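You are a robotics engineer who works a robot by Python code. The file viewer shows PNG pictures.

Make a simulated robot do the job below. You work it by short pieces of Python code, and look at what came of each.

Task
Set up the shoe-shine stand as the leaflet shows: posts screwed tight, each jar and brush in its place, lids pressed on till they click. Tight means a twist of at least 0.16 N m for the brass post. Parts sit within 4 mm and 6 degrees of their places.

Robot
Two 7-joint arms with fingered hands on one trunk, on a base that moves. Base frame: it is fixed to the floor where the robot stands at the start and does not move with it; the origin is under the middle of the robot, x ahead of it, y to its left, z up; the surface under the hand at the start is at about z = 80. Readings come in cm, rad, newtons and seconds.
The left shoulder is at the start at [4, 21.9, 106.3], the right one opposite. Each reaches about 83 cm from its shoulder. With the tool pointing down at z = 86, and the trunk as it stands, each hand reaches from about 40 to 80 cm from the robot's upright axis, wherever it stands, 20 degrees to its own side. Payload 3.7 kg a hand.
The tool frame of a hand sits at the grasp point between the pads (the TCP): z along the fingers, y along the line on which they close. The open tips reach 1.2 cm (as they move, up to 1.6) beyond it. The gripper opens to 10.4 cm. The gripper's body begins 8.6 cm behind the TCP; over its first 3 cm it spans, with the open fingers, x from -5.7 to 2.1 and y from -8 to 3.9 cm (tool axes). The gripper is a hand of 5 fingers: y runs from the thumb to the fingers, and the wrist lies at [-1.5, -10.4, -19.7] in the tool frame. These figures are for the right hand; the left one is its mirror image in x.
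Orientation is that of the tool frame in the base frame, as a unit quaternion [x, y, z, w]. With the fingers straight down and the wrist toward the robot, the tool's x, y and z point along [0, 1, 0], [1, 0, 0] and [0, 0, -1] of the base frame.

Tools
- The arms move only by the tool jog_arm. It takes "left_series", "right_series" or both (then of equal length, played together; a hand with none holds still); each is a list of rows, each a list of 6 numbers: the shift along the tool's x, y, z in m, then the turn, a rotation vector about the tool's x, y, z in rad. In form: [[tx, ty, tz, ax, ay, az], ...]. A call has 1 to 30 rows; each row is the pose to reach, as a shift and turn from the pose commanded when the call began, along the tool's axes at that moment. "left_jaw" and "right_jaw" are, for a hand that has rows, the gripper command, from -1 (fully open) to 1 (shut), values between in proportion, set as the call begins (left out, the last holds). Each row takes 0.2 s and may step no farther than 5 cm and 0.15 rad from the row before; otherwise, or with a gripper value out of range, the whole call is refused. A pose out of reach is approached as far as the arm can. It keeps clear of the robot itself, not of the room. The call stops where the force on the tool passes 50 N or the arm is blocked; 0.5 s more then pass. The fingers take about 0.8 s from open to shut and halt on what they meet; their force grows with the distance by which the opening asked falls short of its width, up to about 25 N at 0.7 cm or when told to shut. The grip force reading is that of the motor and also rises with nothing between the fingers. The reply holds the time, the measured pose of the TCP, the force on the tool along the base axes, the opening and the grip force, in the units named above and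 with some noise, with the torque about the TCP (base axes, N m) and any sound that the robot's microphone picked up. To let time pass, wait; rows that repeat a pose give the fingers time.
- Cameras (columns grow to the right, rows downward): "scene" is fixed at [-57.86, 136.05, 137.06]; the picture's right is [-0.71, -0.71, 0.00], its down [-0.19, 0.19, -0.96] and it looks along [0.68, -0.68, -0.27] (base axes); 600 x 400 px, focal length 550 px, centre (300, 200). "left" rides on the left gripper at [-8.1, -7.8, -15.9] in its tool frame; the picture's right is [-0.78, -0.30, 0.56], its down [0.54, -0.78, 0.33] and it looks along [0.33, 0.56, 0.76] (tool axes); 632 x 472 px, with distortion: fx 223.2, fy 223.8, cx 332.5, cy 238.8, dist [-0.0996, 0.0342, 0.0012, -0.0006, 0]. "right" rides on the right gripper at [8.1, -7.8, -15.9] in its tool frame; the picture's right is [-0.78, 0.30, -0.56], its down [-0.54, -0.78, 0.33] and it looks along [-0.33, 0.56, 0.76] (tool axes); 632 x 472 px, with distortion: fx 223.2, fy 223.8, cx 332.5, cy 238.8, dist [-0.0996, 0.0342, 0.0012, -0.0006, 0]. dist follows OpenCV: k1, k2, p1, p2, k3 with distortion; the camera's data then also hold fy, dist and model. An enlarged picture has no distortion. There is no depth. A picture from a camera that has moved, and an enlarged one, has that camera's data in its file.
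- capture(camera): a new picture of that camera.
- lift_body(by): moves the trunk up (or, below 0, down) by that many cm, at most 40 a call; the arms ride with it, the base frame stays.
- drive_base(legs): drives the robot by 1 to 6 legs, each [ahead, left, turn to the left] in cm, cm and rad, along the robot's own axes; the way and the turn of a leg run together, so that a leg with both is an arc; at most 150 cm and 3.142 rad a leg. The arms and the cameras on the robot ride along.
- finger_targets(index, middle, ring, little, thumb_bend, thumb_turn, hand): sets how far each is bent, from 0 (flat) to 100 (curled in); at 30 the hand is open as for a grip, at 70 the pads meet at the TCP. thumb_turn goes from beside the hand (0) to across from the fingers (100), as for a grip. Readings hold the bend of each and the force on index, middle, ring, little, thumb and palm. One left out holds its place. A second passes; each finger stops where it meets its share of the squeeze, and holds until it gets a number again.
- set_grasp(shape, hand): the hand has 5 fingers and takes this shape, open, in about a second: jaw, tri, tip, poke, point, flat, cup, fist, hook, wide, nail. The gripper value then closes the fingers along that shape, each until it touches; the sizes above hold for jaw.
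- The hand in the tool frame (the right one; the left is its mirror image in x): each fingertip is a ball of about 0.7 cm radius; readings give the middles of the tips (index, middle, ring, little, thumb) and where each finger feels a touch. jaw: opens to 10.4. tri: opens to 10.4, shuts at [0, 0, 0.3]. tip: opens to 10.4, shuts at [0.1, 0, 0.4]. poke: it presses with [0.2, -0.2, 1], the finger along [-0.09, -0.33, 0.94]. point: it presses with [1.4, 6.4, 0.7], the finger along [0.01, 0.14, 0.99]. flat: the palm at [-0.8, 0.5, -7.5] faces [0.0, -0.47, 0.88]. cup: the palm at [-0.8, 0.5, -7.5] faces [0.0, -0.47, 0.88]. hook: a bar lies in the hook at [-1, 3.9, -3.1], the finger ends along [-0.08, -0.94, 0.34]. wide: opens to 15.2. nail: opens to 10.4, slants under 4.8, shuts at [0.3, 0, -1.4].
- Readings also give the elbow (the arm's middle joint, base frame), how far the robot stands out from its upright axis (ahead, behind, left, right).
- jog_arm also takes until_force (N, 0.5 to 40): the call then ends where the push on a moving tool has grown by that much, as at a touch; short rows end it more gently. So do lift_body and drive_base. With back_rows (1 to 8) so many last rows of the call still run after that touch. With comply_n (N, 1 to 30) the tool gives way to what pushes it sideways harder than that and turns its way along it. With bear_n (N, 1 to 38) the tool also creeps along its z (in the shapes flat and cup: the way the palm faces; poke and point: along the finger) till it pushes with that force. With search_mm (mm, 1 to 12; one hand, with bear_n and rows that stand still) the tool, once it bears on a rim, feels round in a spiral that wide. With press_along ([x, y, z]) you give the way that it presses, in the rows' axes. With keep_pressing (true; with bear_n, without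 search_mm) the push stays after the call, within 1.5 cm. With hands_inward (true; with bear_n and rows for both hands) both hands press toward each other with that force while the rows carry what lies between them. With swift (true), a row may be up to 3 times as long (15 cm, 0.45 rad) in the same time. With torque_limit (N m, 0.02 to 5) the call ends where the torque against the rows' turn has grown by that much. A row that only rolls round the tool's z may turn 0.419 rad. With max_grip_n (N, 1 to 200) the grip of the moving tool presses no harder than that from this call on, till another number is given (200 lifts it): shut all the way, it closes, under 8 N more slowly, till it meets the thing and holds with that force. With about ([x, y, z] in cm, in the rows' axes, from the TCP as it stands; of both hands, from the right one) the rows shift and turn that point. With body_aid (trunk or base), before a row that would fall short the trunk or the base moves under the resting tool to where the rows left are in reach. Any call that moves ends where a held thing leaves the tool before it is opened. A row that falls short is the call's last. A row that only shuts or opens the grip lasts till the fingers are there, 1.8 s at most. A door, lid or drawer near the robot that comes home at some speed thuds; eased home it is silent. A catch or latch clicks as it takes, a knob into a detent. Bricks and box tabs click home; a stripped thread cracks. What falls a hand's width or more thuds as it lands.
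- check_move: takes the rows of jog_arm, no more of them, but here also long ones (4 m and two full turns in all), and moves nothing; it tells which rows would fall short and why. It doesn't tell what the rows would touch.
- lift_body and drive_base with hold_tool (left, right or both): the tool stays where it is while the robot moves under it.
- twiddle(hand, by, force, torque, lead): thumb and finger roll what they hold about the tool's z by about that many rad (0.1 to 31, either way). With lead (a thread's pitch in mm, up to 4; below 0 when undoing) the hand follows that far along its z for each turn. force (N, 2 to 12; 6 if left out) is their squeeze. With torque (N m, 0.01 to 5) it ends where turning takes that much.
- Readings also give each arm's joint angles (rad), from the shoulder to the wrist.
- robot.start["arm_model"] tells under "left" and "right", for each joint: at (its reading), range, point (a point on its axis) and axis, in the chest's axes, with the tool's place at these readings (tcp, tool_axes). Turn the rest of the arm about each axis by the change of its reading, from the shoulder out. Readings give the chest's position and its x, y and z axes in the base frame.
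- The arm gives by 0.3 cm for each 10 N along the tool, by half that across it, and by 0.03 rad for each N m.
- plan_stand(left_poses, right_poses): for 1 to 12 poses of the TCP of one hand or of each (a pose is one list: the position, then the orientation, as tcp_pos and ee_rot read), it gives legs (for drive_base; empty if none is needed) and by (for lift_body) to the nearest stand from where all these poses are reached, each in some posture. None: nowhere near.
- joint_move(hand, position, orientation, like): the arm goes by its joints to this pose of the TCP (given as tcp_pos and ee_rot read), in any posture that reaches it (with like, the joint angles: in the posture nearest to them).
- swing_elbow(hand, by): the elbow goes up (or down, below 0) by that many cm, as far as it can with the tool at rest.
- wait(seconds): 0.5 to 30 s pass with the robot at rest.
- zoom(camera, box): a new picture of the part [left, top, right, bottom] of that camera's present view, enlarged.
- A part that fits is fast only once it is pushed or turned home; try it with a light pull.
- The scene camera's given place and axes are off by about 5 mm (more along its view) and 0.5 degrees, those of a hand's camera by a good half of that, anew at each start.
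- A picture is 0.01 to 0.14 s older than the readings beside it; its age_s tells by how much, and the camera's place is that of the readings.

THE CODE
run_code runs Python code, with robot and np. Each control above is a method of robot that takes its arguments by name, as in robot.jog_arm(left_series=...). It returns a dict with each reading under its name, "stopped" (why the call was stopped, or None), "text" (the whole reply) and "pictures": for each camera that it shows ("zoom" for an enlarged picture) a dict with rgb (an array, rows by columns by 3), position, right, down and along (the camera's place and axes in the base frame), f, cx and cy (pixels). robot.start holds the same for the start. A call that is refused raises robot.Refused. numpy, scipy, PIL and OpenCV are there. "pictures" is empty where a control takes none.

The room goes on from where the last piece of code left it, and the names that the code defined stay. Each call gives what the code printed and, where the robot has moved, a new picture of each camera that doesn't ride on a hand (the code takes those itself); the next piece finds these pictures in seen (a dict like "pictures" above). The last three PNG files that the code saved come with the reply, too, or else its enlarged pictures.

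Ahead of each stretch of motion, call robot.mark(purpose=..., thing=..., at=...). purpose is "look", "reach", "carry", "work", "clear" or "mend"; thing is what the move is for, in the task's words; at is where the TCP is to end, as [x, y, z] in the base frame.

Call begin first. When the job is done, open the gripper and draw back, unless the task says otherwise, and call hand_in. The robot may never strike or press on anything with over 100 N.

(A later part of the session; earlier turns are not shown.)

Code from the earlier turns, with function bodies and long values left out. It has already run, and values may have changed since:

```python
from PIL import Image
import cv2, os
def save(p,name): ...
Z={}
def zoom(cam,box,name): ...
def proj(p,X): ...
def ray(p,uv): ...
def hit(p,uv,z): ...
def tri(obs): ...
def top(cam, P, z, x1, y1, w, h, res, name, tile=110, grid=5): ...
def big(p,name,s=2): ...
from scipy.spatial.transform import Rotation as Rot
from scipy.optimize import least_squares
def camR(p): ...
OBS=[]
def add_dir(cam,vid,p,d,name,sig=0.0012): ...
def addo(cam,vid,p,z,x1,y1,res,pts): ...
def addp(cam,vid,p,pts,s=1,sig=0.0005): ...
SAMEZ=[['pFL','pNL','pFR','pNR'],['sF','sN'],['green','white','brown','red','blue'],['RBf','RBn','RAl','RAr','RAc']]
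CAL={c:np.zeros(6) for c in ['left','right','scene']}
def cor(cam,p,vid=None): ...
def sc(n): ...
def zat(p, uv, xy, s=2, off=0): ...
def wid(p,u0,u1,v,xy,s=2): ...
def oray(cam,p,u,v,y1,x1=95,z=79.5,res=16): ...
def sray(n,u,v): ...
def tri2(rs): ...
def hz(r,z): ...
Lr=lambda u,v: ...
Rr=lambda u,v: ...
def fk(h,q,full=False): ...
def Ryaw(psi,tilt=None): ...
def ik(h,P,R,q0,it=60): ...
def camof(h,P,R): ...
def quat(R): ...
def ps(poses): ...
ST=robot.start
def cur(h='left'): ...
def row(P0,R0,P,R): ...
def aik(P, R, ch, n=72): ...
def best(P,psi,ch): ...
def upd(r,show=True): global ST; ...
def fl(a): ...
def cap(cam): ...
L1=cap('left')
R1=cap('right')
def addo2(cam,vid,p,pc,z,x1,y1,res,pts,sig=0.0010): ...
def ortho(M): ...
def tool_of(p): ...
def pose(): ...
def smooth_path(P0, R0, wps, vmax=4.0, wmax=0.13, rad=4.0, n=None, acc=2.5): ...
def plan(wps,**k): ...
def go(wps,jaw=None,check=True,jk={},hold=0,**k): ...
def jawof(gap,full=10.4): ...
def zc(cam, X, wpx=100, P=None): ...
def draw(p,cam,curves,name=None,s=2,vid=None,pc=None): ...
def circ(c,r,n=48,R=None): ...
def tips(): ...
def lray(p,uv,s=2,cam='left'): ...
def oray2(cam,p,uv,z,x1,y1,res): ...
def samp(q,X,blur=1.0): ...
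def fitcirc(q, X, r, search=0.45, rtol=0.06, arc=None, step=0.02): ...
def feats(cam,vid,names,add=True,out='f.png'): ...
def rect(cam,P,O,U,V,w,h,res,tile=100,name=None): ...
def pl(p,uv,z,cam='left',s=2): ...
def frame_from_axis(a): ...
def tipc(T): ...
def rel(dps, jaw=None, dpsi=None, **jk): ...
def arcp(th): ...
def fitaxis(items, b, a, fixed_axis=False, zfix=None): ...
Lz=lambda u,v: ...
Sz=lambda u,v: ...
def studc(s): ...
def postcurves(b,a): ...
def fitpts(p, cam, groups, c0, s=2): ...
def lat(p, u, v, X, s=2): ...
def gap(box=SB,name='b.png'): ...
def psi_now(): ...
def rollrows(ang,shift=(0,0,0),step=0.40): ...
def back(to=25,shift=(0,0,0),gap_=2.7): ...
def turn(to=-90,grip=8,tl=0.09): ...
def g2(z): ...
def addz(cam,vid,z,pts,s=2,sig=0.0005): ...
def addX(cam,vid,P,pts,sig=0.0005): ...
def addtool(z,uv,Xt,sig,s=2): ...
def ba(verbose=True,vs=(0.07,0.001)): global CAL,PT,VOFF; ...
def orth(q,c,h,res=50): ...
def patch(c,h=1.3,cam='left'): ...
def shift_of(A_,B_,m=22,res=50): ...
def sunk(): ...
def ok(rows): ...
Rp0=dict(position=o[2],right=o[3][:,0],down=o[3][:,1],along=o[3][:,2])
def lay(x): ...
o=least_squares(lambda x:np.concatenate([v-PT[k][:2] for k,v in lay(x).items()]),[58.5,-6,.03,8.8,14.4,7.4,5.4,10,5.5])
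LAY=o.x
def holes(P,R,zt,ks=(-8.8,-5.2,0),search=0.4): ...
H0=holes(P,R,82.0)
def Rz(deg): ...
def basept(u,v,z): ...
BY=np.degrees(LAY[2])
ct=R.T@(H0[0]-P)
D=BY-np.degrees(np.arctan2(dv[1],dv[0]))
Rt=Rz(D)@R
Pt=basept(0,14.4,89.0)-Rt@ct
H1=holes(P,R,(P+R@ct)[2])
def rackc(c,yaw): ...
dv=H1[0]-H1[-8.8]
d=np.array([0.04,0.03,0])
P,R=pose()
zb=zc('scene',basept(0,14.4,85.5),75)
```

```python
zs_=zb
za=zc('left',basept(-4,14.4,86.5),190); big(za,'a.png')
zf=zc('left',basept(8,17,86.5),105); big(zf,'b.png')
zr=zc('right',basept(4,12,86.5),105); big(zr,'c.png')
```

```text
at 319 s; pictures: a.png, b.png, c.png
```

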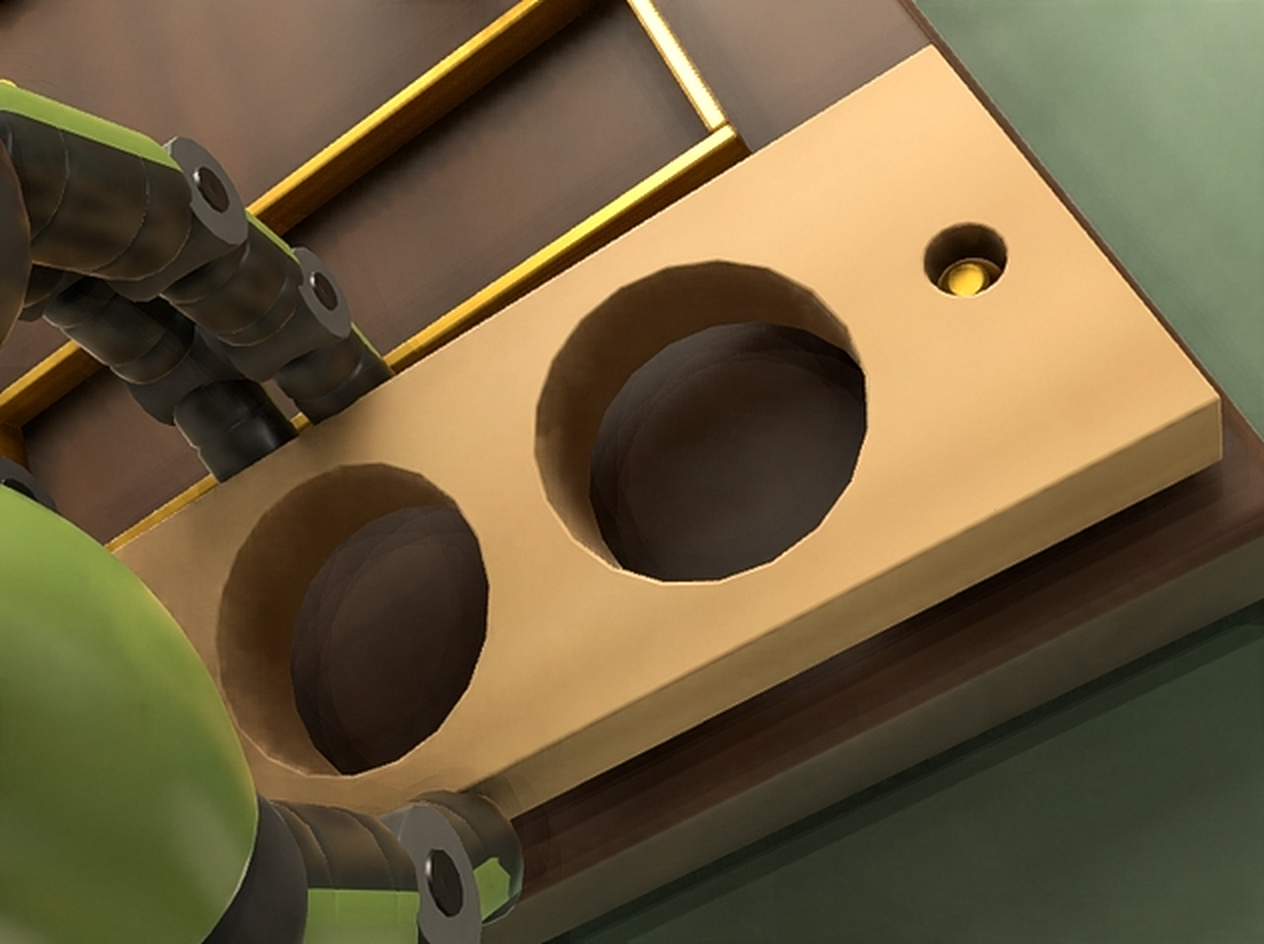

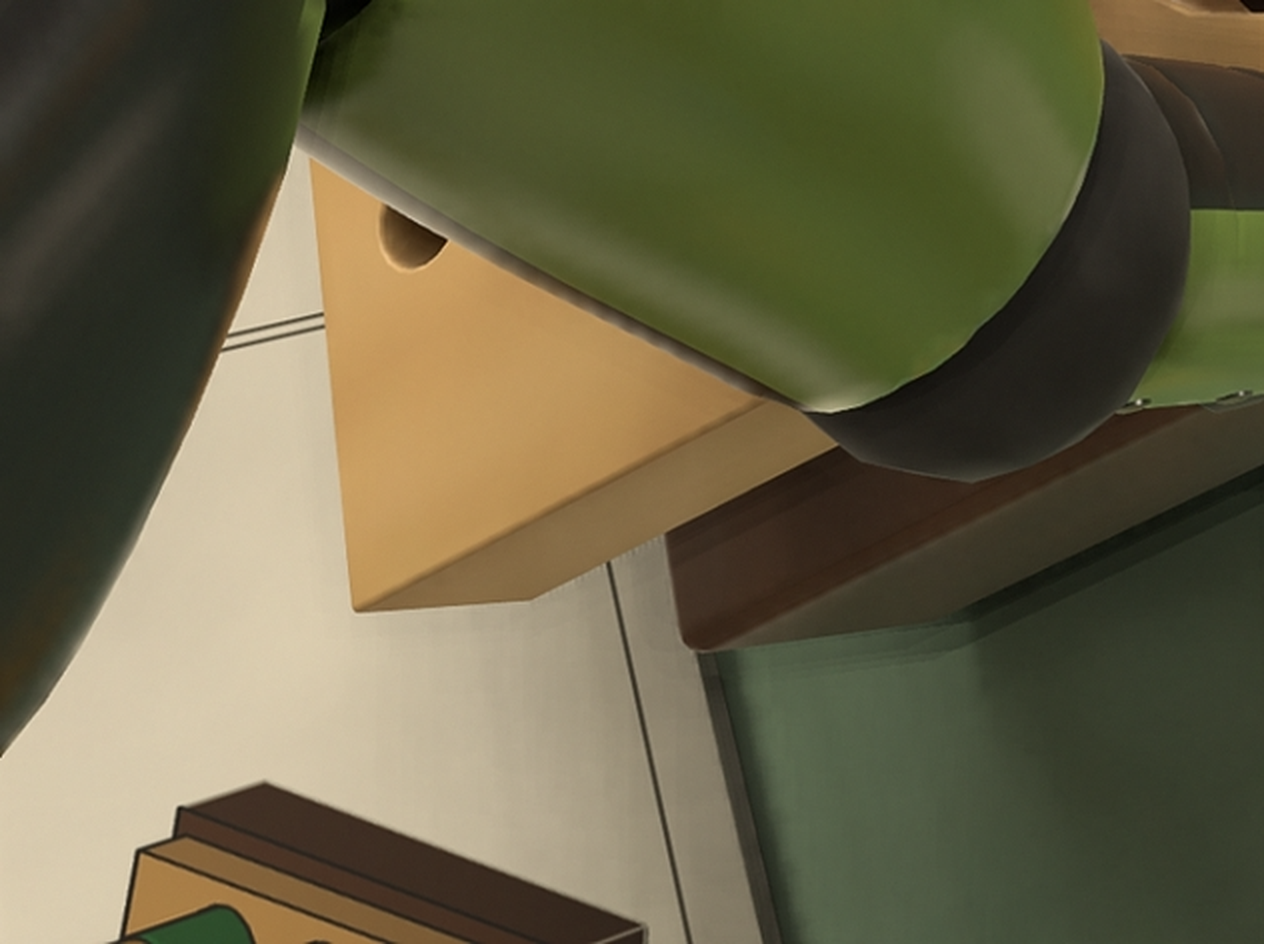

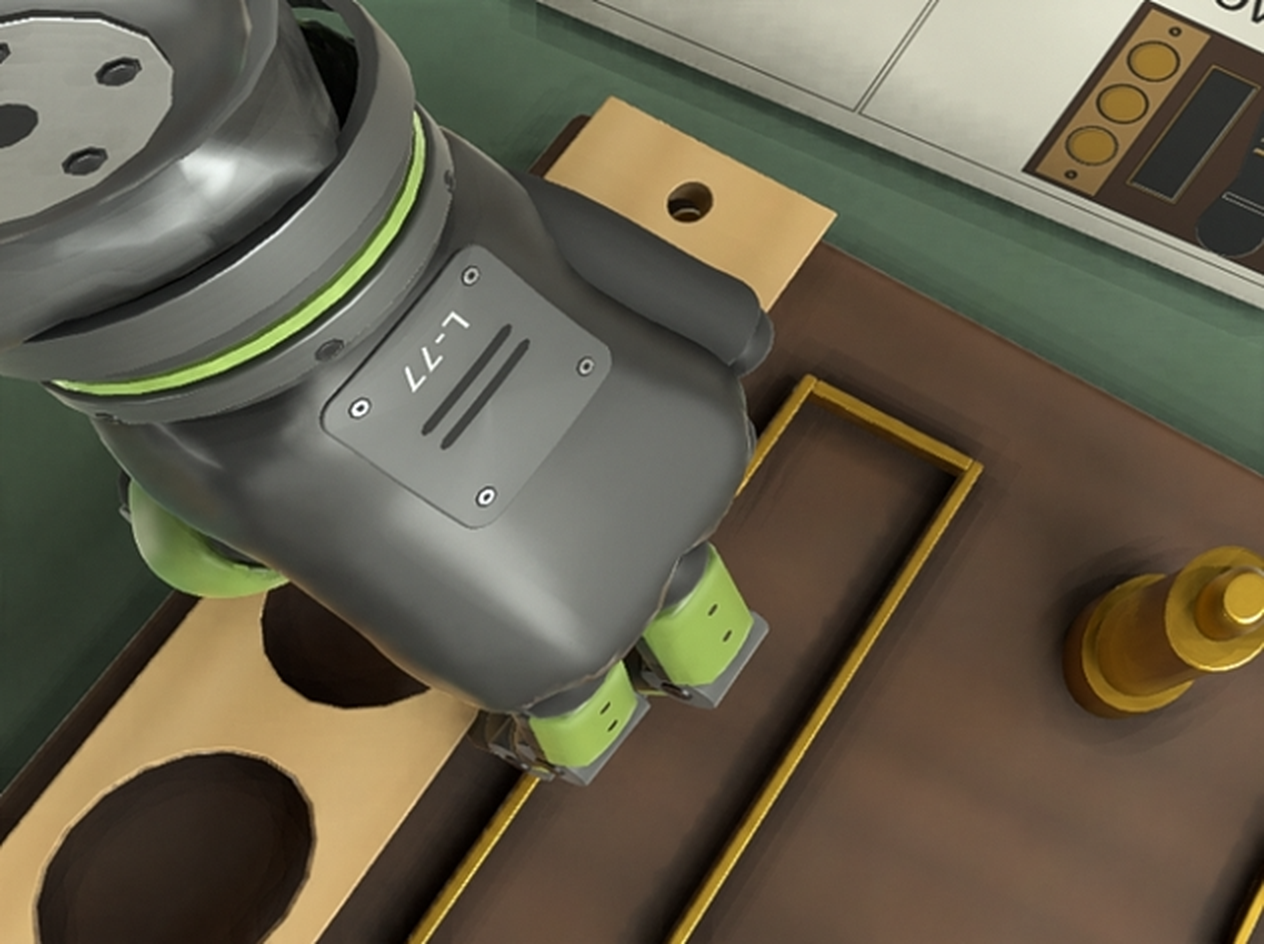

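```python
zr2=zc('right',basept(8.8,14.4,87.5),24); q=cor('right',zr2)
im=orth(q,basept(8.8,14.4,85.84),1.2,250)[::-1,::-1].copy(); im=(255*(im/255)**0.6).astype(np.uint8)
for c_ in circ([0,0,0],0.4,36): cv2.circle(im,(int(300-c_[1]*250),int(300-c_[0]*250)),1,(0,255,0),-1)
Image.fromarray(im).save('a.png')
# rack pose from corners in three cameras
M=dict(FLt=(10,2.75,0),FLb=(10,2.75,-2),FRt=(10,-2.75,0),NLt=(-10,2.75,0),NLb=(-10,2.75,-2),NRt=(-10,-2.75,0),NRb=(-10,-2.75,-2),Fh=(8.8,0,0),Nh=(-8.8,0,0))
ob=[('scene',zs_,dict(FLt=(151,225),FLb=(146,310),FRt=(326,175),NLt=(895,490),NLb=(889,584),NRt=(1069,428),NRb=(1063,521),Fh=(283,213),Nh=(937,443))),('right',zr,dict(FLt=(610,96),FRt=(837,215),Fh=(690,202)))]
def f(x):
    Rm=Rot.from_rotvec(x[3:]).as_matrix(); out=[]
    for cam,z,pts in ob:
        for k,uv in pts.items(): o,d=lray(z,uv,cam=cam); out+=list(np.cross(x[:3]+Rm@M[k]-o,d))
    return out
o=least_squares(f,[58.1,8.3,87,0,0,0.03]); Rm=Rot.from_rotvec(o.x[3:]).as_matrix(); print(o.x[:3],np.degrees(o.x[3:]),np.abs(o.fun).max())
print('far hole bottom',o.x[:3]+Rm@[8.8,0,-2],'pin',basept(8.8,14.4,85.84),'near hole mid',o.x[:3]+Rm@[-8.8,0,-1.3],basept(-8.8,14.4,85.84))
print(pl(zr,(808,375),84.89,'right')-basept(7.43,10.11,84.89),pl(zr,(984,467),84.89,'right')-basept(7.43,5.49,84.89))
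```

```text
[58.03  8.49 87.2 ] [ 0.02 -4.46  1.89] 0.06613836340005719
far hole bottom [66.95  8.78 85.89] pin [66.97  8.52 85.84] near hole mid [49.36  8.2  85.22] [49.38  8.08 85.84]
[-0.01 -0.01  0.  ] [-0.02 -0.05  0.  ]
at 319 s; pictures: a.png
```

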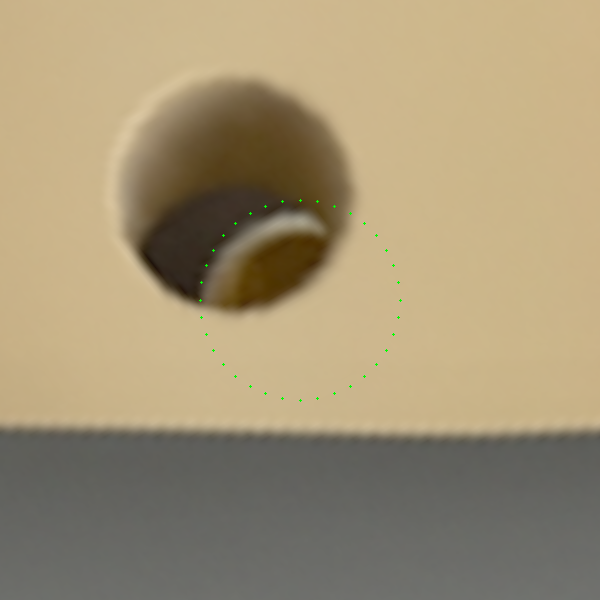

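```python
def farview(u=8.8,v=14.4,name='a.png',z=85.84):
    zz=zc('right',basept(u,v,z+1.5),24); im=orth(cor('right',zz),basept(u,v,z),1.2,250)[::-1,::-1].copy(); im=(255*(im/255)**0.6).astype(np.uint8)
    for c_ in circ([0,0,0],0.4,36): cv2.circle(im,(int(300-c_[1]*250),int(300-c_[0]*250)),1,(0,255,0),-1)
    Image.fromarray(im).save(name)
rel([[0,-0.08,0],[0,-0.15,-0.03],[0,-0.15,-0.05]],dpsi=[-0.4,-0.8,-0.8])
farview(); zb=zc('scene',basept(0,14.4,85.5),75); big(zb,'b.png')
```

```text
t 320.2 tcp [57.9   8.08 86.93] psi -89.2 zax [-0.2  0.1] F [-0.1, 0.2, -0.7] T [0.03, -0.03, -0.01] gap 4.89 ff [7.1, 7.5, 0.0, 0.0, 14.7, 0.0] stop: None
   >> left joints allow a turn about the tool's z of: [1.396, -0.524]
at 320 s; pictures: scene, a.png, b.png
```

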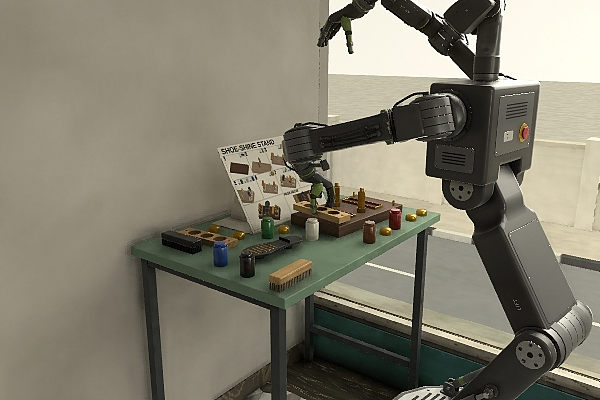

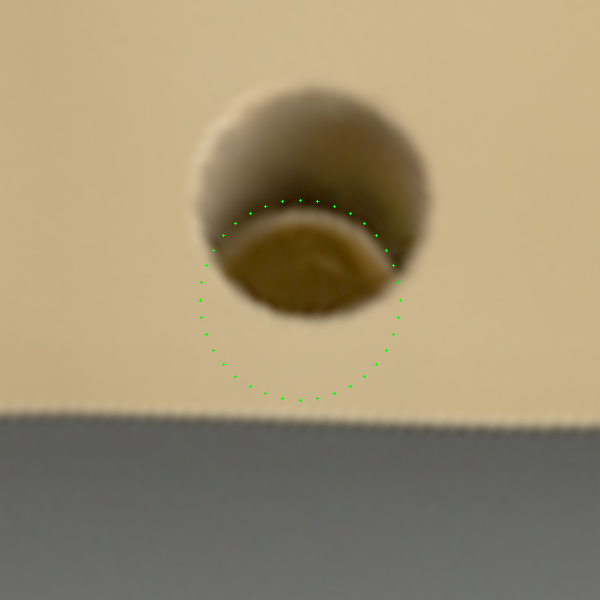

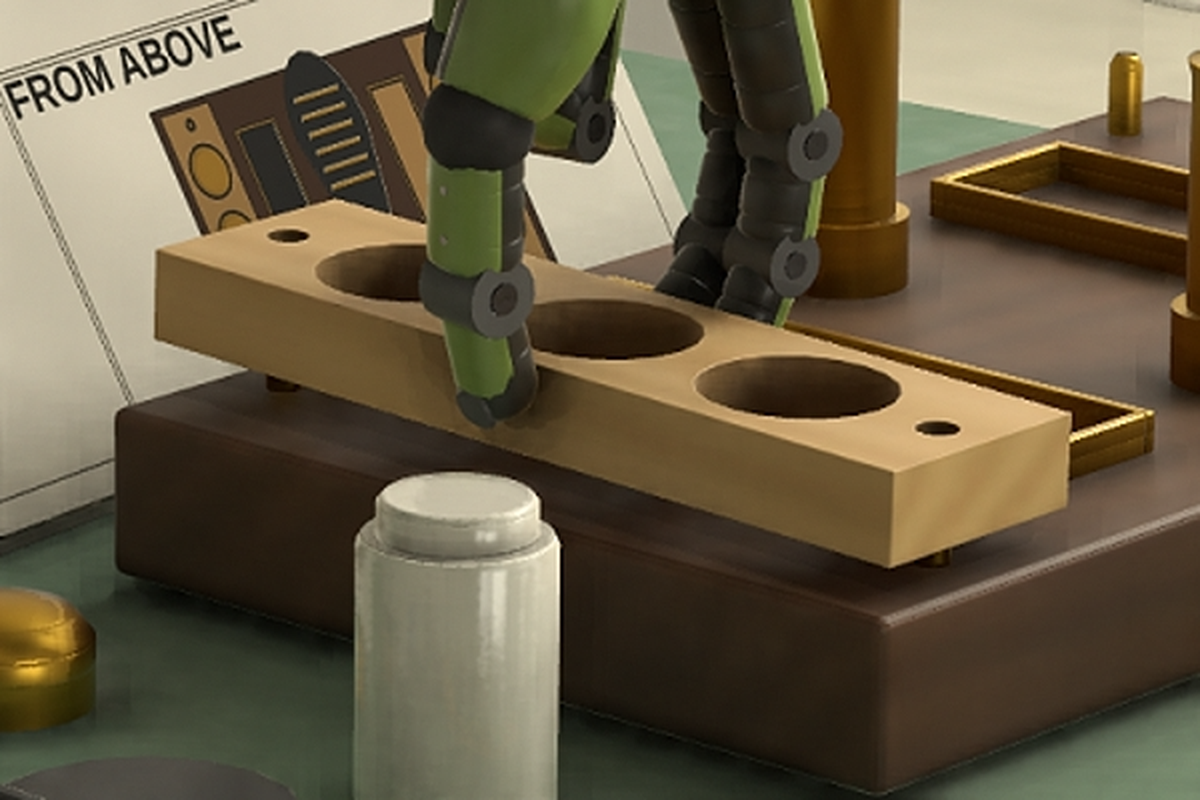

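```python
rel([[0,0.02,-z] for z in (0.25,0.5,0.75,0.95,1.1,1.25,1.4)],until_force=7)
P,R=pose();print(P,(P+R@ct))
zb=zc('scene',basept(0,14.4,85.5),75); big(zb,'b.png')
```

```text
t 321.8 tcp [57.99  8.1  85.79] psi -89.2 zax [-0.2  0.1] F [-1.7, 1.8, 4.8] T [0.0, 0.03, 0.03] gap 4.89 ff [6.9, 7.4, 0.0, 0.1, 15.5, 0.1] stop: None
   >> left joints allow a turn about the tool's z of: [1.222, -0.524]
[58.11  7.97 85.84] [58.22  8.13 85.9 ]
at 322 s; pictures: scene, b.png
```

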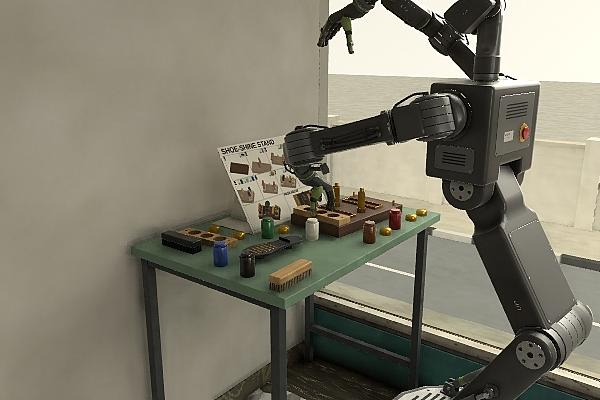

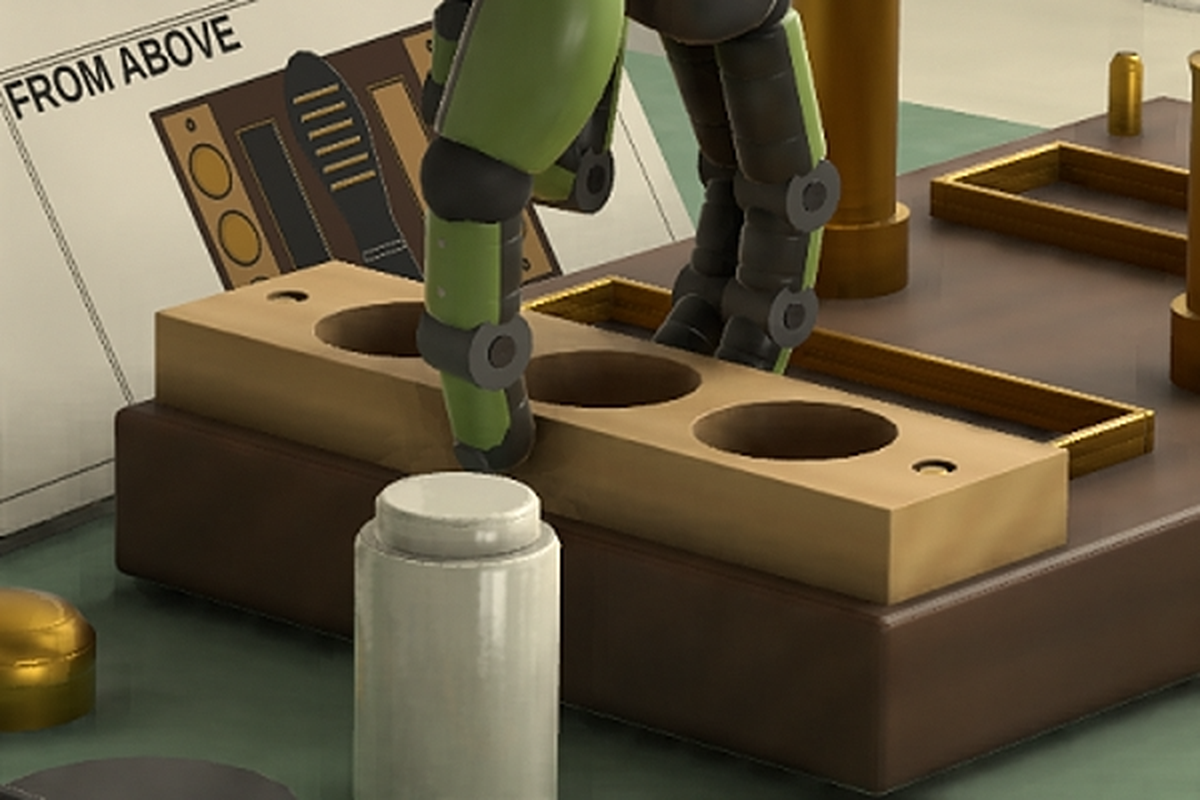

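```python
robot.mark(purpose='clear',thing='first jar rack',at=[57.5,13,94])
rows,path=plan([([P[0],P[1],92.5],-89,2.5),([57.5,13,94],-82)],vmax=3.5,acc=2)
upd(robot.jog_arm(left_series=ok([[0,0,-0.0015,0,0,0]]+rows),left_jaw=jawof(6.3)))
robot.mark(purpose='reach',thing='second jar rack',at=[74.85,41.85,81.8])
upd(robot.drive_base(legs=[[11,20,0]])); print(ST['robot x, y, heading'],ST['chest position'])
P,R=pose()
rows,path=plan([([74.0,41.3,90],-79,4),([74.85,41.85,85],-79.1)],vmax=3.2); print(robot.check_move(left_series=rows+[row(P,R,[74.85,41.85,81.8],Ryaw(-79.1))])['text'])
```

```text
t 323.5 tcp [57.6  13.13 93.76] psi -82.1 zax [-0.1  0.4] F [0.2, 0.9, 0.3] T [0.01, -0.03, 0.01] gap 6.3 ff [0.0, 0.0, 0.1, 0.1, 0.0, 0.1] stop: None
   >> left joints allow a turn about the tool's z of: [2.269, -3.491]
t 325.8 tcp [68.69 33.17 93.62] psi -82.2 zax [-0.3  0.3] F [-0.1, -0.2, -0.3] T [-0.03, -0.02, 0.01] gap 6.3 ff [0.0, 0.1, 0.0, 0.1, 0.0, 0.1] stop: None
[18.27, 20.33, -0.002] [18.66, 20.3, 121.9]
every row is in reach
left fingertips at the last pose, as now bent (base frame): [[74.6, 37.8, 81.4], [76.4, 38.1, 81.4], [77.1, 42.9, 87.4], [78.2, 43.3, 88.0], [74.0, 45.7, 81.5]]
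at 326 s; pictures: scene
```

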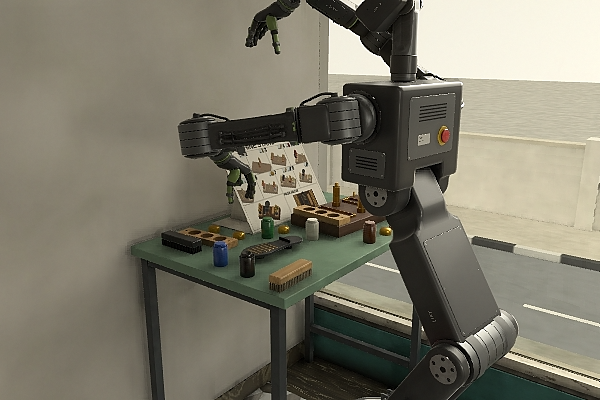

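```python
go([([74.0,41.3,90],-79,4),([74.85,41.85,85],-79.1)],vmax=3.2,jaw=jawof(7.0))
P,R=pose();print(P)
H0=holes(P,R,82.0,search=0.5); dv=H0[0]-H0[-8.8]; print(np.degrees(np.arctan2(dv[1],dv[0])))
save(cap('left'),'a.png')
```

```text
t 328.2 tcp [74.7  41.85 85.07] psi -79.2 zax [-0.2 -0. ] F [-0.4, -0.6, 0.6] T [0.06, -0.03, -0.04] gap 6.93 ff [0.1, 0.0, 0.0, 0.0, 0.1, 0.0] stop: None
   >> left joints allow a turn about the tool's z of: [0.524, -0.524]
[74.65 41.86 85.1 ]
-8.8 [66.21 40.21 82.  ] tool [-8.59  0.07  3.13] r 0.45 sc 10.6
-5.2 [69.76 40.89 82.  ] tool [-4.98  0.06  3.12] r 2.08 sc 6.0
0 [74.88 41.87 82.  ] tool [0.23 0.04 3.1 ] r 2.07 sc 5.5
10.838523044474107
at 328 s; pictures: scene, a.png
```

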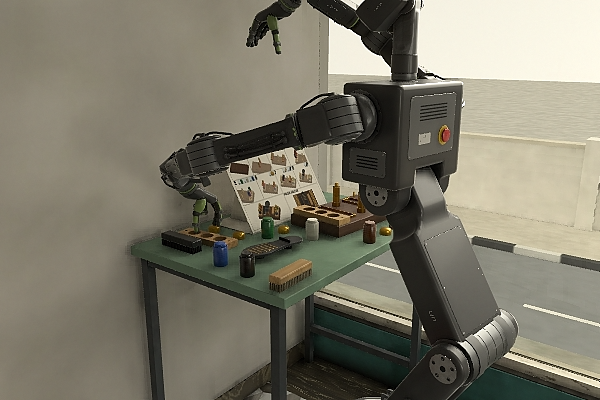

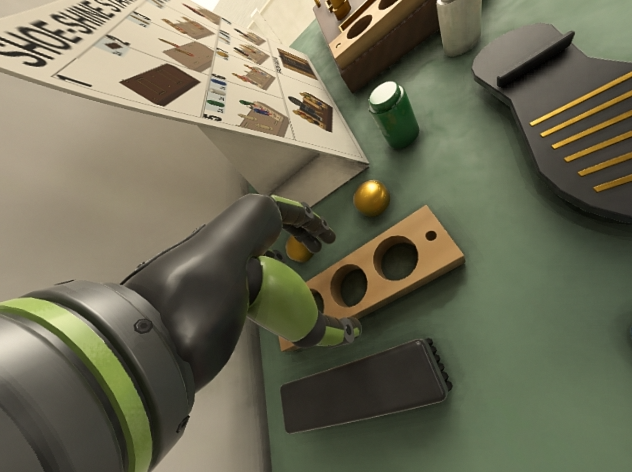

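```python
d=R@np.array([0.2,0.1,0]);d[2]=0
rel([d*.7+[0,0,-.6],d+[0,0,-1.7],d+[0,0,-2.7],d+[0,0,-3.22]])
upd(robot.jog_arm(left_series=[[0]*6]*2,left_jaw=1.0,max_grip_n=22)); print(ST.get('left_touch'),ST['left_grip_force'])
P,R=pose();print(P); H0=holes(P,R,82.0)
ct=R.T@(H0[0]-P); dv=H0[0]-H0[-8.8]; Rg=R.copy(); D=BY-np.degrees(np.arctan2(dv[1],dv[0])); Rt=Rz(D)@R; Pt=basept(0,-14.4,89.0)-Rt@ct; print(D,Pt)
assert ST['left_finger forces'][4]>8
robot.mark(purpose='carry',thing='second jar rack onto the right pins',at=fl(Pt-[0,0,3]))
go([(P+[-0.5,0,7],R,3),([66,37,96],Rz(D/2)@R,4),([63,32,97],Rt)],vmax=3.5)
upd(robot.drive_base(legs=[[-6,-20.3,0]])); print(ST['robot x, y, heading'],ST['chest position'],ST['stands out'])
rows,path=plan([([58.5,-19.5,97],Rt,4),(Pt,Rt)],vmax=3.5); P,R=pose(); print(robot.check_move(left_series=rows+[row(P,R,Pt-[0,0,3.2],Rt)])['text'])
```

```text
t 329.2 tcp [74.84 41.69 81.7 ] psi -79.2 zax [-0.2 -0. ] F [0.1, 0.5, 0.1] T [-0.01, -0.01, -0.01] gap 6.93 ff [0.0, 0.1, 0.0, 0.0, 0.0, 0.0] stop: None
   >> left joints allow a turn about the tool's z of: [0.349, -0.524]
t 330.9 tcp [74.86 41.7  81.74] psi -79.2 zax [-0.2 -0. ] F [-0.2, 0.6, 0.7] T [0.0, 0.0, 0.02] gap 4.66 ff [10.3, 11.0, 0.0, 0.0, 21.4, 0.0] stop: None
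   >> left joints allow a turn about the tool's z of: [0.349, -0.524]
[[-0.92, 2.83, 0.37], [0.78, 2.76, 0.44], None, None, [-0.02, -2.81, 0.33]] 22.3
[74.97 41.8  82.01]
-8.8 [66.39 40.23 82.  ] tool [-8.73 -0.05  0.03] r 0.46 sc 9.1
-5.2 [69.95 40.89 82.  ] tool [-5.11 -0.04  0.02] r 2.08 sc 5.3
0 [75.1  41.85 82.  ] tool [ 0.13 -0.03  0.01] r 2.07 sc 4.3
-9.101992755862714 [ 58.76 -20.52  89.01]
t 333.3 tcp [63.04 31.82 96.71] psi -88.4 zax [-0.1  0.1] F [0.5, 0.7, -1.6] T [0.02, -0.02, 0.01] gap 4.61 ff [10.5, 10.9, 0.1, 0.1, 21.6, 0.0] stop: None
   >> left joints allow a turn about the tool's z of: [2.618, -3.142]
t 335.6 tcp [56.58 11.74 96.83] psi -88.4 zax [-0.1  0.1] F [0.3, 0.6, -0.5] T [-0.02, 0.0, -0.01] gap 4.65 ff [11.3, 10.4, 0.0, 0.0, 21.5, 0.0] stop: None
[11.62, 0.35, -0.005] [12.07, 0.15, 121.74] [59.9, 30.1, 50.9, 32.8]
every row is in reach
left fingertips at the last pose, as now bent (base frame): [[58.0, -23.5, 85.3], [59.8, -23.5, 85.3], [61.3, -19.8, 92.3], [62.5, -19.7, 92.7], [58.5, -17.0, 85.4]]
at 336 s; pictures: scene, 669_zoom.png, 670_zoom.png, 671_zoom.png
```

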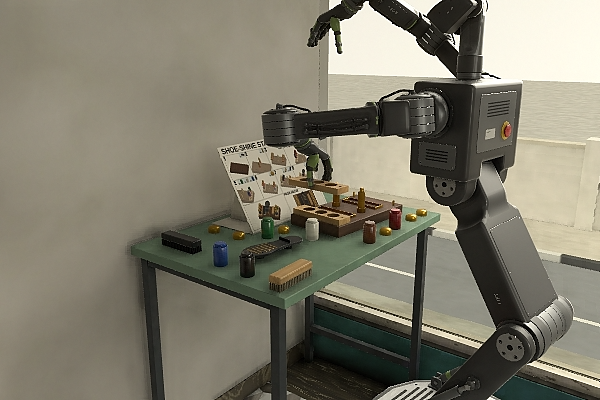

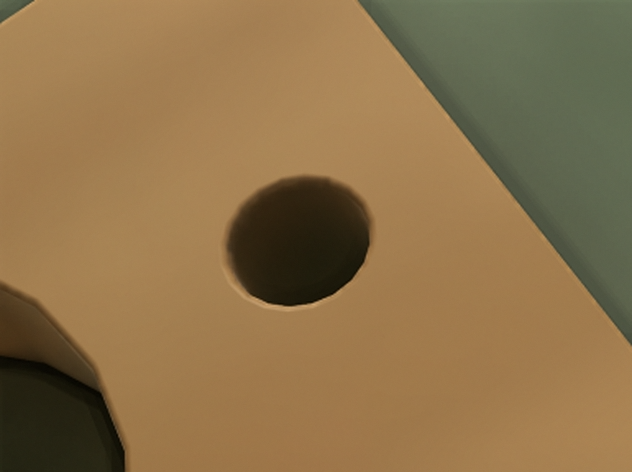

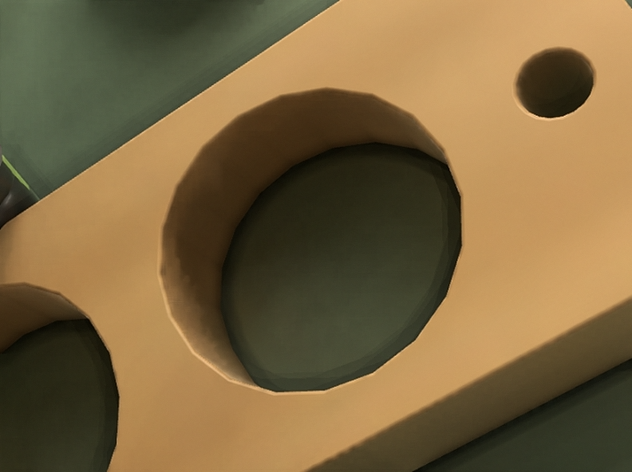

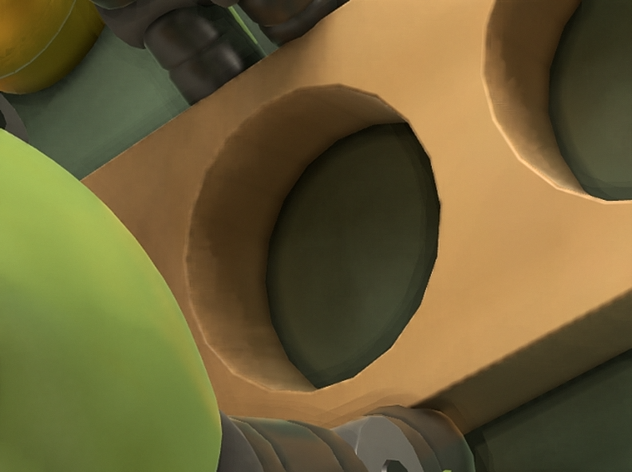

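```python
go([([58.5,-19.8,97],Rt,3.5),(Pt,Rt)],vmax=3.5,hold=1)
P,R=pose();print(P,ST['left_joint angles'],ST['left_elbow'])
H1=holes(P,R,(P+R@ct)[2]+0.08); dv=H1[0]-H1[-8.8]; print(np.degrees(np.arctan2(dv[1],dv[0])))
zb=zc('scene',basept(0,-14.4,86.5),70)
draw(zb,'scene',rackc(H1[0],np.degrees(np.arctan2(dv[1],dv[0])))+[(circ(basept(k,-14.4,85.84),0.25,10),(0,255,0)) for k in (-8.8,8.8)],'b.png')
za=zc('left',basept(-1,-13,87),290); big(za,'a.png')
zr=zc('right',basept(0,-14.4,87),130); big(zr,'c.png',1)
```

```text
t 339.3 tcp [ 58.78 -20.39  88.82] psi -88.4 zax [-0.1  0.1] F [-0.1, -0.6, -0.7] T [0.03, 0.05, -0.01] gap 4.62 ff [10.7, 11.2, 0.0, 0.0, 21.9, 0.0] stop: None
   >> left joints allow a turn about the tool's z of: [0.349, -1.745]
[ 58.66 -20.32  88.93] [1.33, -0.14, -1.656, 0.976, 1.724, -0.817, -0.552] [46.0, 15.29, 114.18]
-8.8 [ 50.02 -20.49  89.  ] tool [-8.64 -0.06 -0.05] r 0.45 sc 10.0
-5.2 [ 53.63 -20.4   89.  ] tool [-5.03 -0.06 -0.06] r 2.07 sc 5.6
0 [ 58.83 -20.27  89.  ] tool [ 0.17 -0.05 -0.07] r 2.07 sc 4.3
1.4210789896535483
at 339 s; pictures: scene, b.png, a.png, c.png
```

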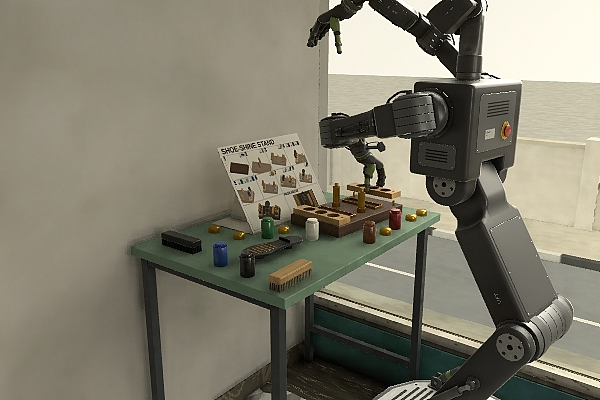

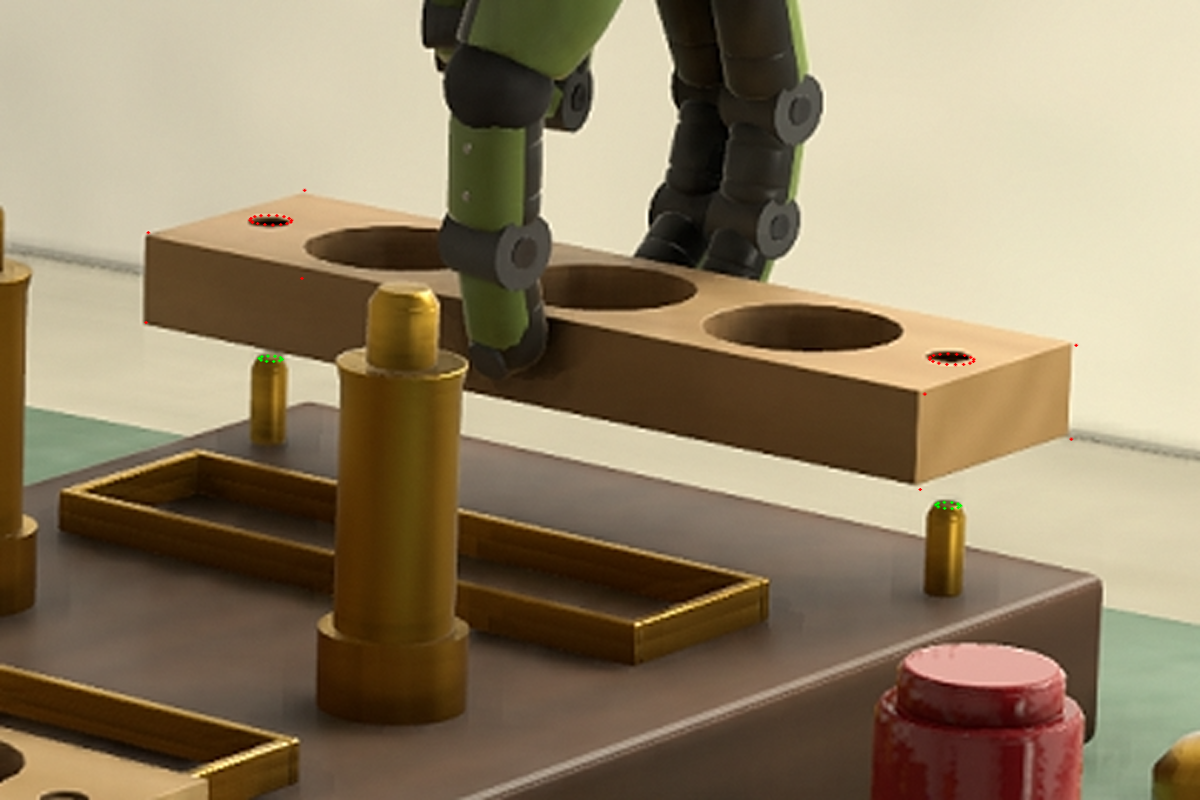

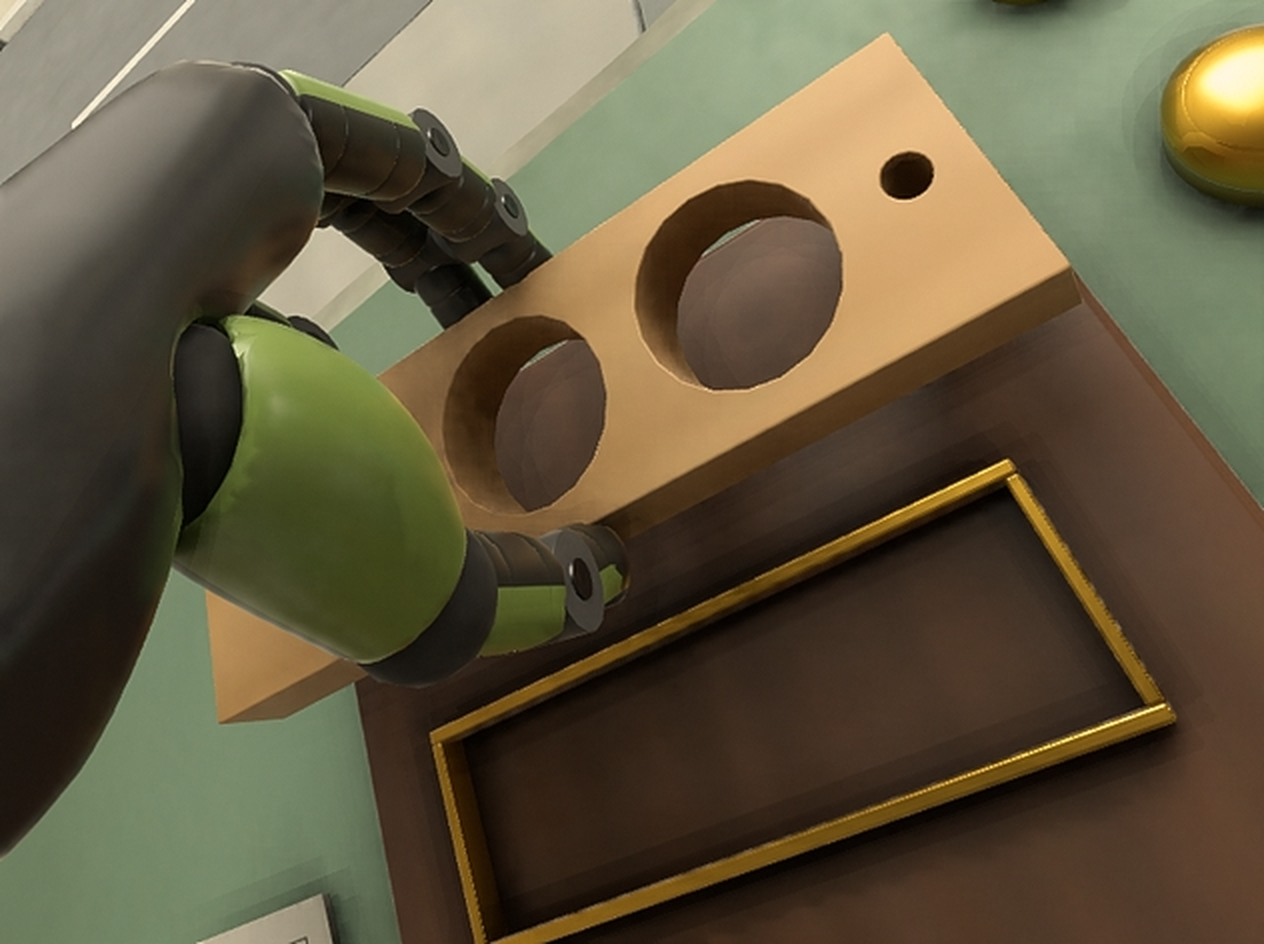

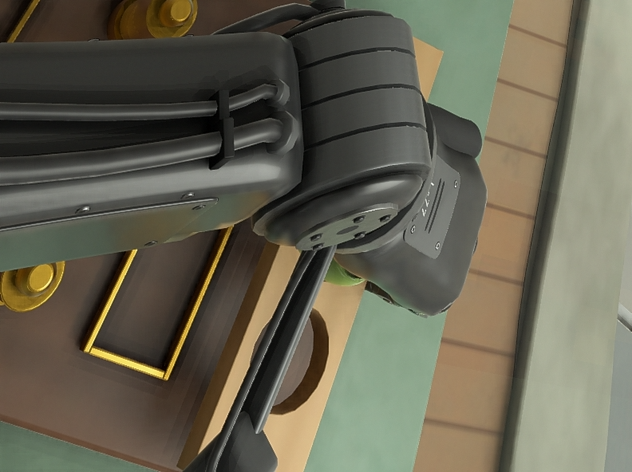

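```python
def ref(n):
    z=85.84 if n[0]=='p' else 84.89
    return np.r_[lay(LAY)[n],z]
def fitpose(model,views,x0,dims0=(),sig=0.02,dsig=0.1):
    # views: (cam,zoom,{name:px}); names in model(dims) belong to the thing, the rest are base references (name or 3D point)
    nv=len(views); nd=len(dims0)
    def f(x):
        Rm=Rot.from_rotvec(x[3:6]).as_matrix(); Md=model(x[6+6*nv:]); out=[]
        for i,(cam,z,pts) in enumerate(views):
            v=x[6+6*i:12+6*i]
            for k,uv in pts.items():
                o,d=lray(z,uv,cam=cam); d=Rot.from_rotvec(v[3:]).apply(d); X=x[:3]+Rm@np.array(Md[k]) if k in Md else ref(k)
                out+=list(np.cross(X-o-v[:3],d)/(sig*(1.5 if cam!='left' else 1)))
            out+=list(v[:3]/(0.12 if cam!='scene' else 0.05))+list(v[3:]/(0.002 if cam!='scene' else 0.0003))
        return np.r_[out,(x[6+6*nv:]-dims0)/dsig]
    o=least_squares(f,np.r_[x0,np.zeros(6*nv),dims0],loss='soft_l1',x_scale='jac'); print('fit',o.x[:3],np.degrees(o.x[3:6]),'dims',o.x[6+6*nv:],'rms',np.sqrt(np.mean(o.fun**2)),'voff',[np.round(o.x[6+6*i:9+6*i],2) for i in range(nv)])
    return o.x[:3],Rot.from_rotvec(o.x[3:6]).as_matrix()
def rackM(d):
    L,W,H=d; return dict(FLt=(L,W,0),FLb=(L,W,-H),FRt=(L,-W,0),NLt=(-L,W,0),NLb=(-L,W,-H),NRt=(-L,-W,0),NRb=(-L,-W,-H),Fh=(8.8,0,0),Nh=(-8.8,0,0))
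views=[('left',za,dict(NRt=(888,33),NLt=(1070,266),NLb=(1082,302),FLt=(218,723),FLb=(281,718),Nh=(907,175),fR_NR=(1008,459),fR_NL=(1175,718),fR_FR=(430,735))),
('scene',zb,dict(FLt=(145,235),FLb=(144,323),FRt=(305,194),NLt=(920,390),NLb=(917,484),NRt=(1072,343),NRb=(1068,436),Fh=(270,221),Nh=(949,356),pFR=(269,357),pNR=(946,504),fR_FL=(59,490),fR_FR=(198,451),fR_NR=(768,578),fR_NL=(638,626)))]
c,Rm=fitpose(rackM,views,[58.8,-20.3,89,0,0,.025],(10,2.75,2.0))
for k in (8.8,-8.8): print(c+Rm@[k,0,-2]-basept(k,-14.4,85.84))
```

```text
fit [ 58.93 -20.35  88.98] [0.44 0.34 1.24] dims [9.99 2.77 1.96] rms 0.6026560591445741 voff [array([ 0.13, -0.09, -0.03]), array([-0.  , -0.01,  0.  ])]
[0.03 0.12 1.09]
[0.03 0.18 1.19]
at 339 s; pictures: none, as the robot has not moved
```

```python
def rezoom(cam,z):
    Pc=cap(cam); k=Pc['f']/z['f']; H,W=z['rgb'].shape[:2]; l=Pc['cx']-z['cx']*k; t=Pc['cy']-z['cy']*k
    uv=proj(Pc,Pc['position']+ray(dict(z,position=Pc['position'],right=Pc['right'],down=Pc['down'],along=Pc['along']),np.array([[0,H/2],[W,H/2],[W/2,0],[W/2,H]],float)))
    cx,cy=uv[:2,0].mean(),uv[2:,1].mean(); w=uv[1,0]-uv[0,0]; h=w*H/W
    return robot.zoom(camera=cam,box=fl([max(cx-w/2,0),max(cy-h/2,0),min(cx+w/2,W),min(cy+h/2,H)]))['pictures']['zoom']
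def track(views,X_of,move,hw=9,sr=12):
    # X_of(name)->(3D point, moves with the hand?)
    out=[]
    for cam,z,pts in views:
        z2=rezoom(cam,z); q1,q2=cor(cam,z),cor(cam,z2); new={}; s=z2['f']/z['f']
        A_=cv2.resize(np.asarray(z['rgb']),None,fx=2,fy=2,interpolation=cv2.INTER_CUBIC).astype(np.float32); B_=cv2.resize(np.asarray(z2['rgb']),None,fx=2,fy=2,interpolation=cv2.INTER_CUBIC).astype(np.float32)
        for k,uv in pts.items():
            X,mv=X_of(k); g=np.array(uv)+2*(proj(q2,X+(move if mv else 0))-proj(q1,X))
            try:
                T_=cv2.getRectSubPix(A_,(2*hw+1,2*hw+1),(float(uv[0]),float(uv[1]))); W_=cv2.getRectSubPix(B_,(2*(hw+sr)+1,2*(hw+sr)+1),(float(g[0]),float(g[1])))
                m=cv2.matchTemplate(W_-W_.mean((0,1)),T_-T_.mean((0,1)),cv2.TM_CCOEFF_NORMED); i,j=np.unravel_index(m.argmax(),m.shape)
                if m.max()>0.85 and 0<i<2*sr and 0<j<2*sr and 10<g[0]<B_.shape[1]-10 and 10<g[1]<B_.shape[0]-10: new[k]=(g[0]+j-sr,g[1]+i-sr)
            except cv2.error: pass
        out.append((cam,z2,new)); print(cam,len(new),'of',len(pts),[k for k in pts if k not in new])
    return out
d=np.array([-0.03,-0.15,0])
rel([d*.7+[0,0,-.3],d+[0,0,-.65],d+[0,0,-.8]],dpsi=[.1,.2,.2])
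Md=rackM((10,2.77,1.97)); views2=track(views,lambda k:(c+Rm@np.array(Md[k]),True) if k in Md else (ref(k),False),d+[0,0,-.8])
c,Rm=fitpose(rackM,views2,np.r_[c+d+[0,0,-.8],0,0,.025],(10,2.77,1.97),dsig=0.01)
for k in (8.8,-8.8): print(c+Rm@[k,0,-2]-basept(k,-14.4,85.84))
big(views2[1][1],'b.png')
```

```text
t 340.4 tcp [ 58.78 -20.51  88.04] psi -88.4 zax [-0.1  0.1] F [-0.2, 0.4, 0.2] T [0.03, -0.03, -0.03] gap 4.62 ff [11.1, 10.3, 0.0, 0.1, 21.4, 0.0] stop: None
   >> left joints allow a turn about the tool's z of: [0.349, -1.571]
left 6 of 9 ['NLt', 'NLb', 'Nh']
scene 10 of 15 ['NLt', 'NLb', 'NRb', 'pFR', 'pNR']
fit [ 58.79 -20.44  88.21] [0.27 0.64 2.29] dims [10.    2.77  1.97] rms 0.6884443736877536 voff [array([ 0.  , -0.06, -0.18]), array([-0.  , -0.  ,  0.01])]
[-0.13  0.19  0.27]
[-0.12 -0.08  0.47]
at 340 s; pictures: scene, b.png
```

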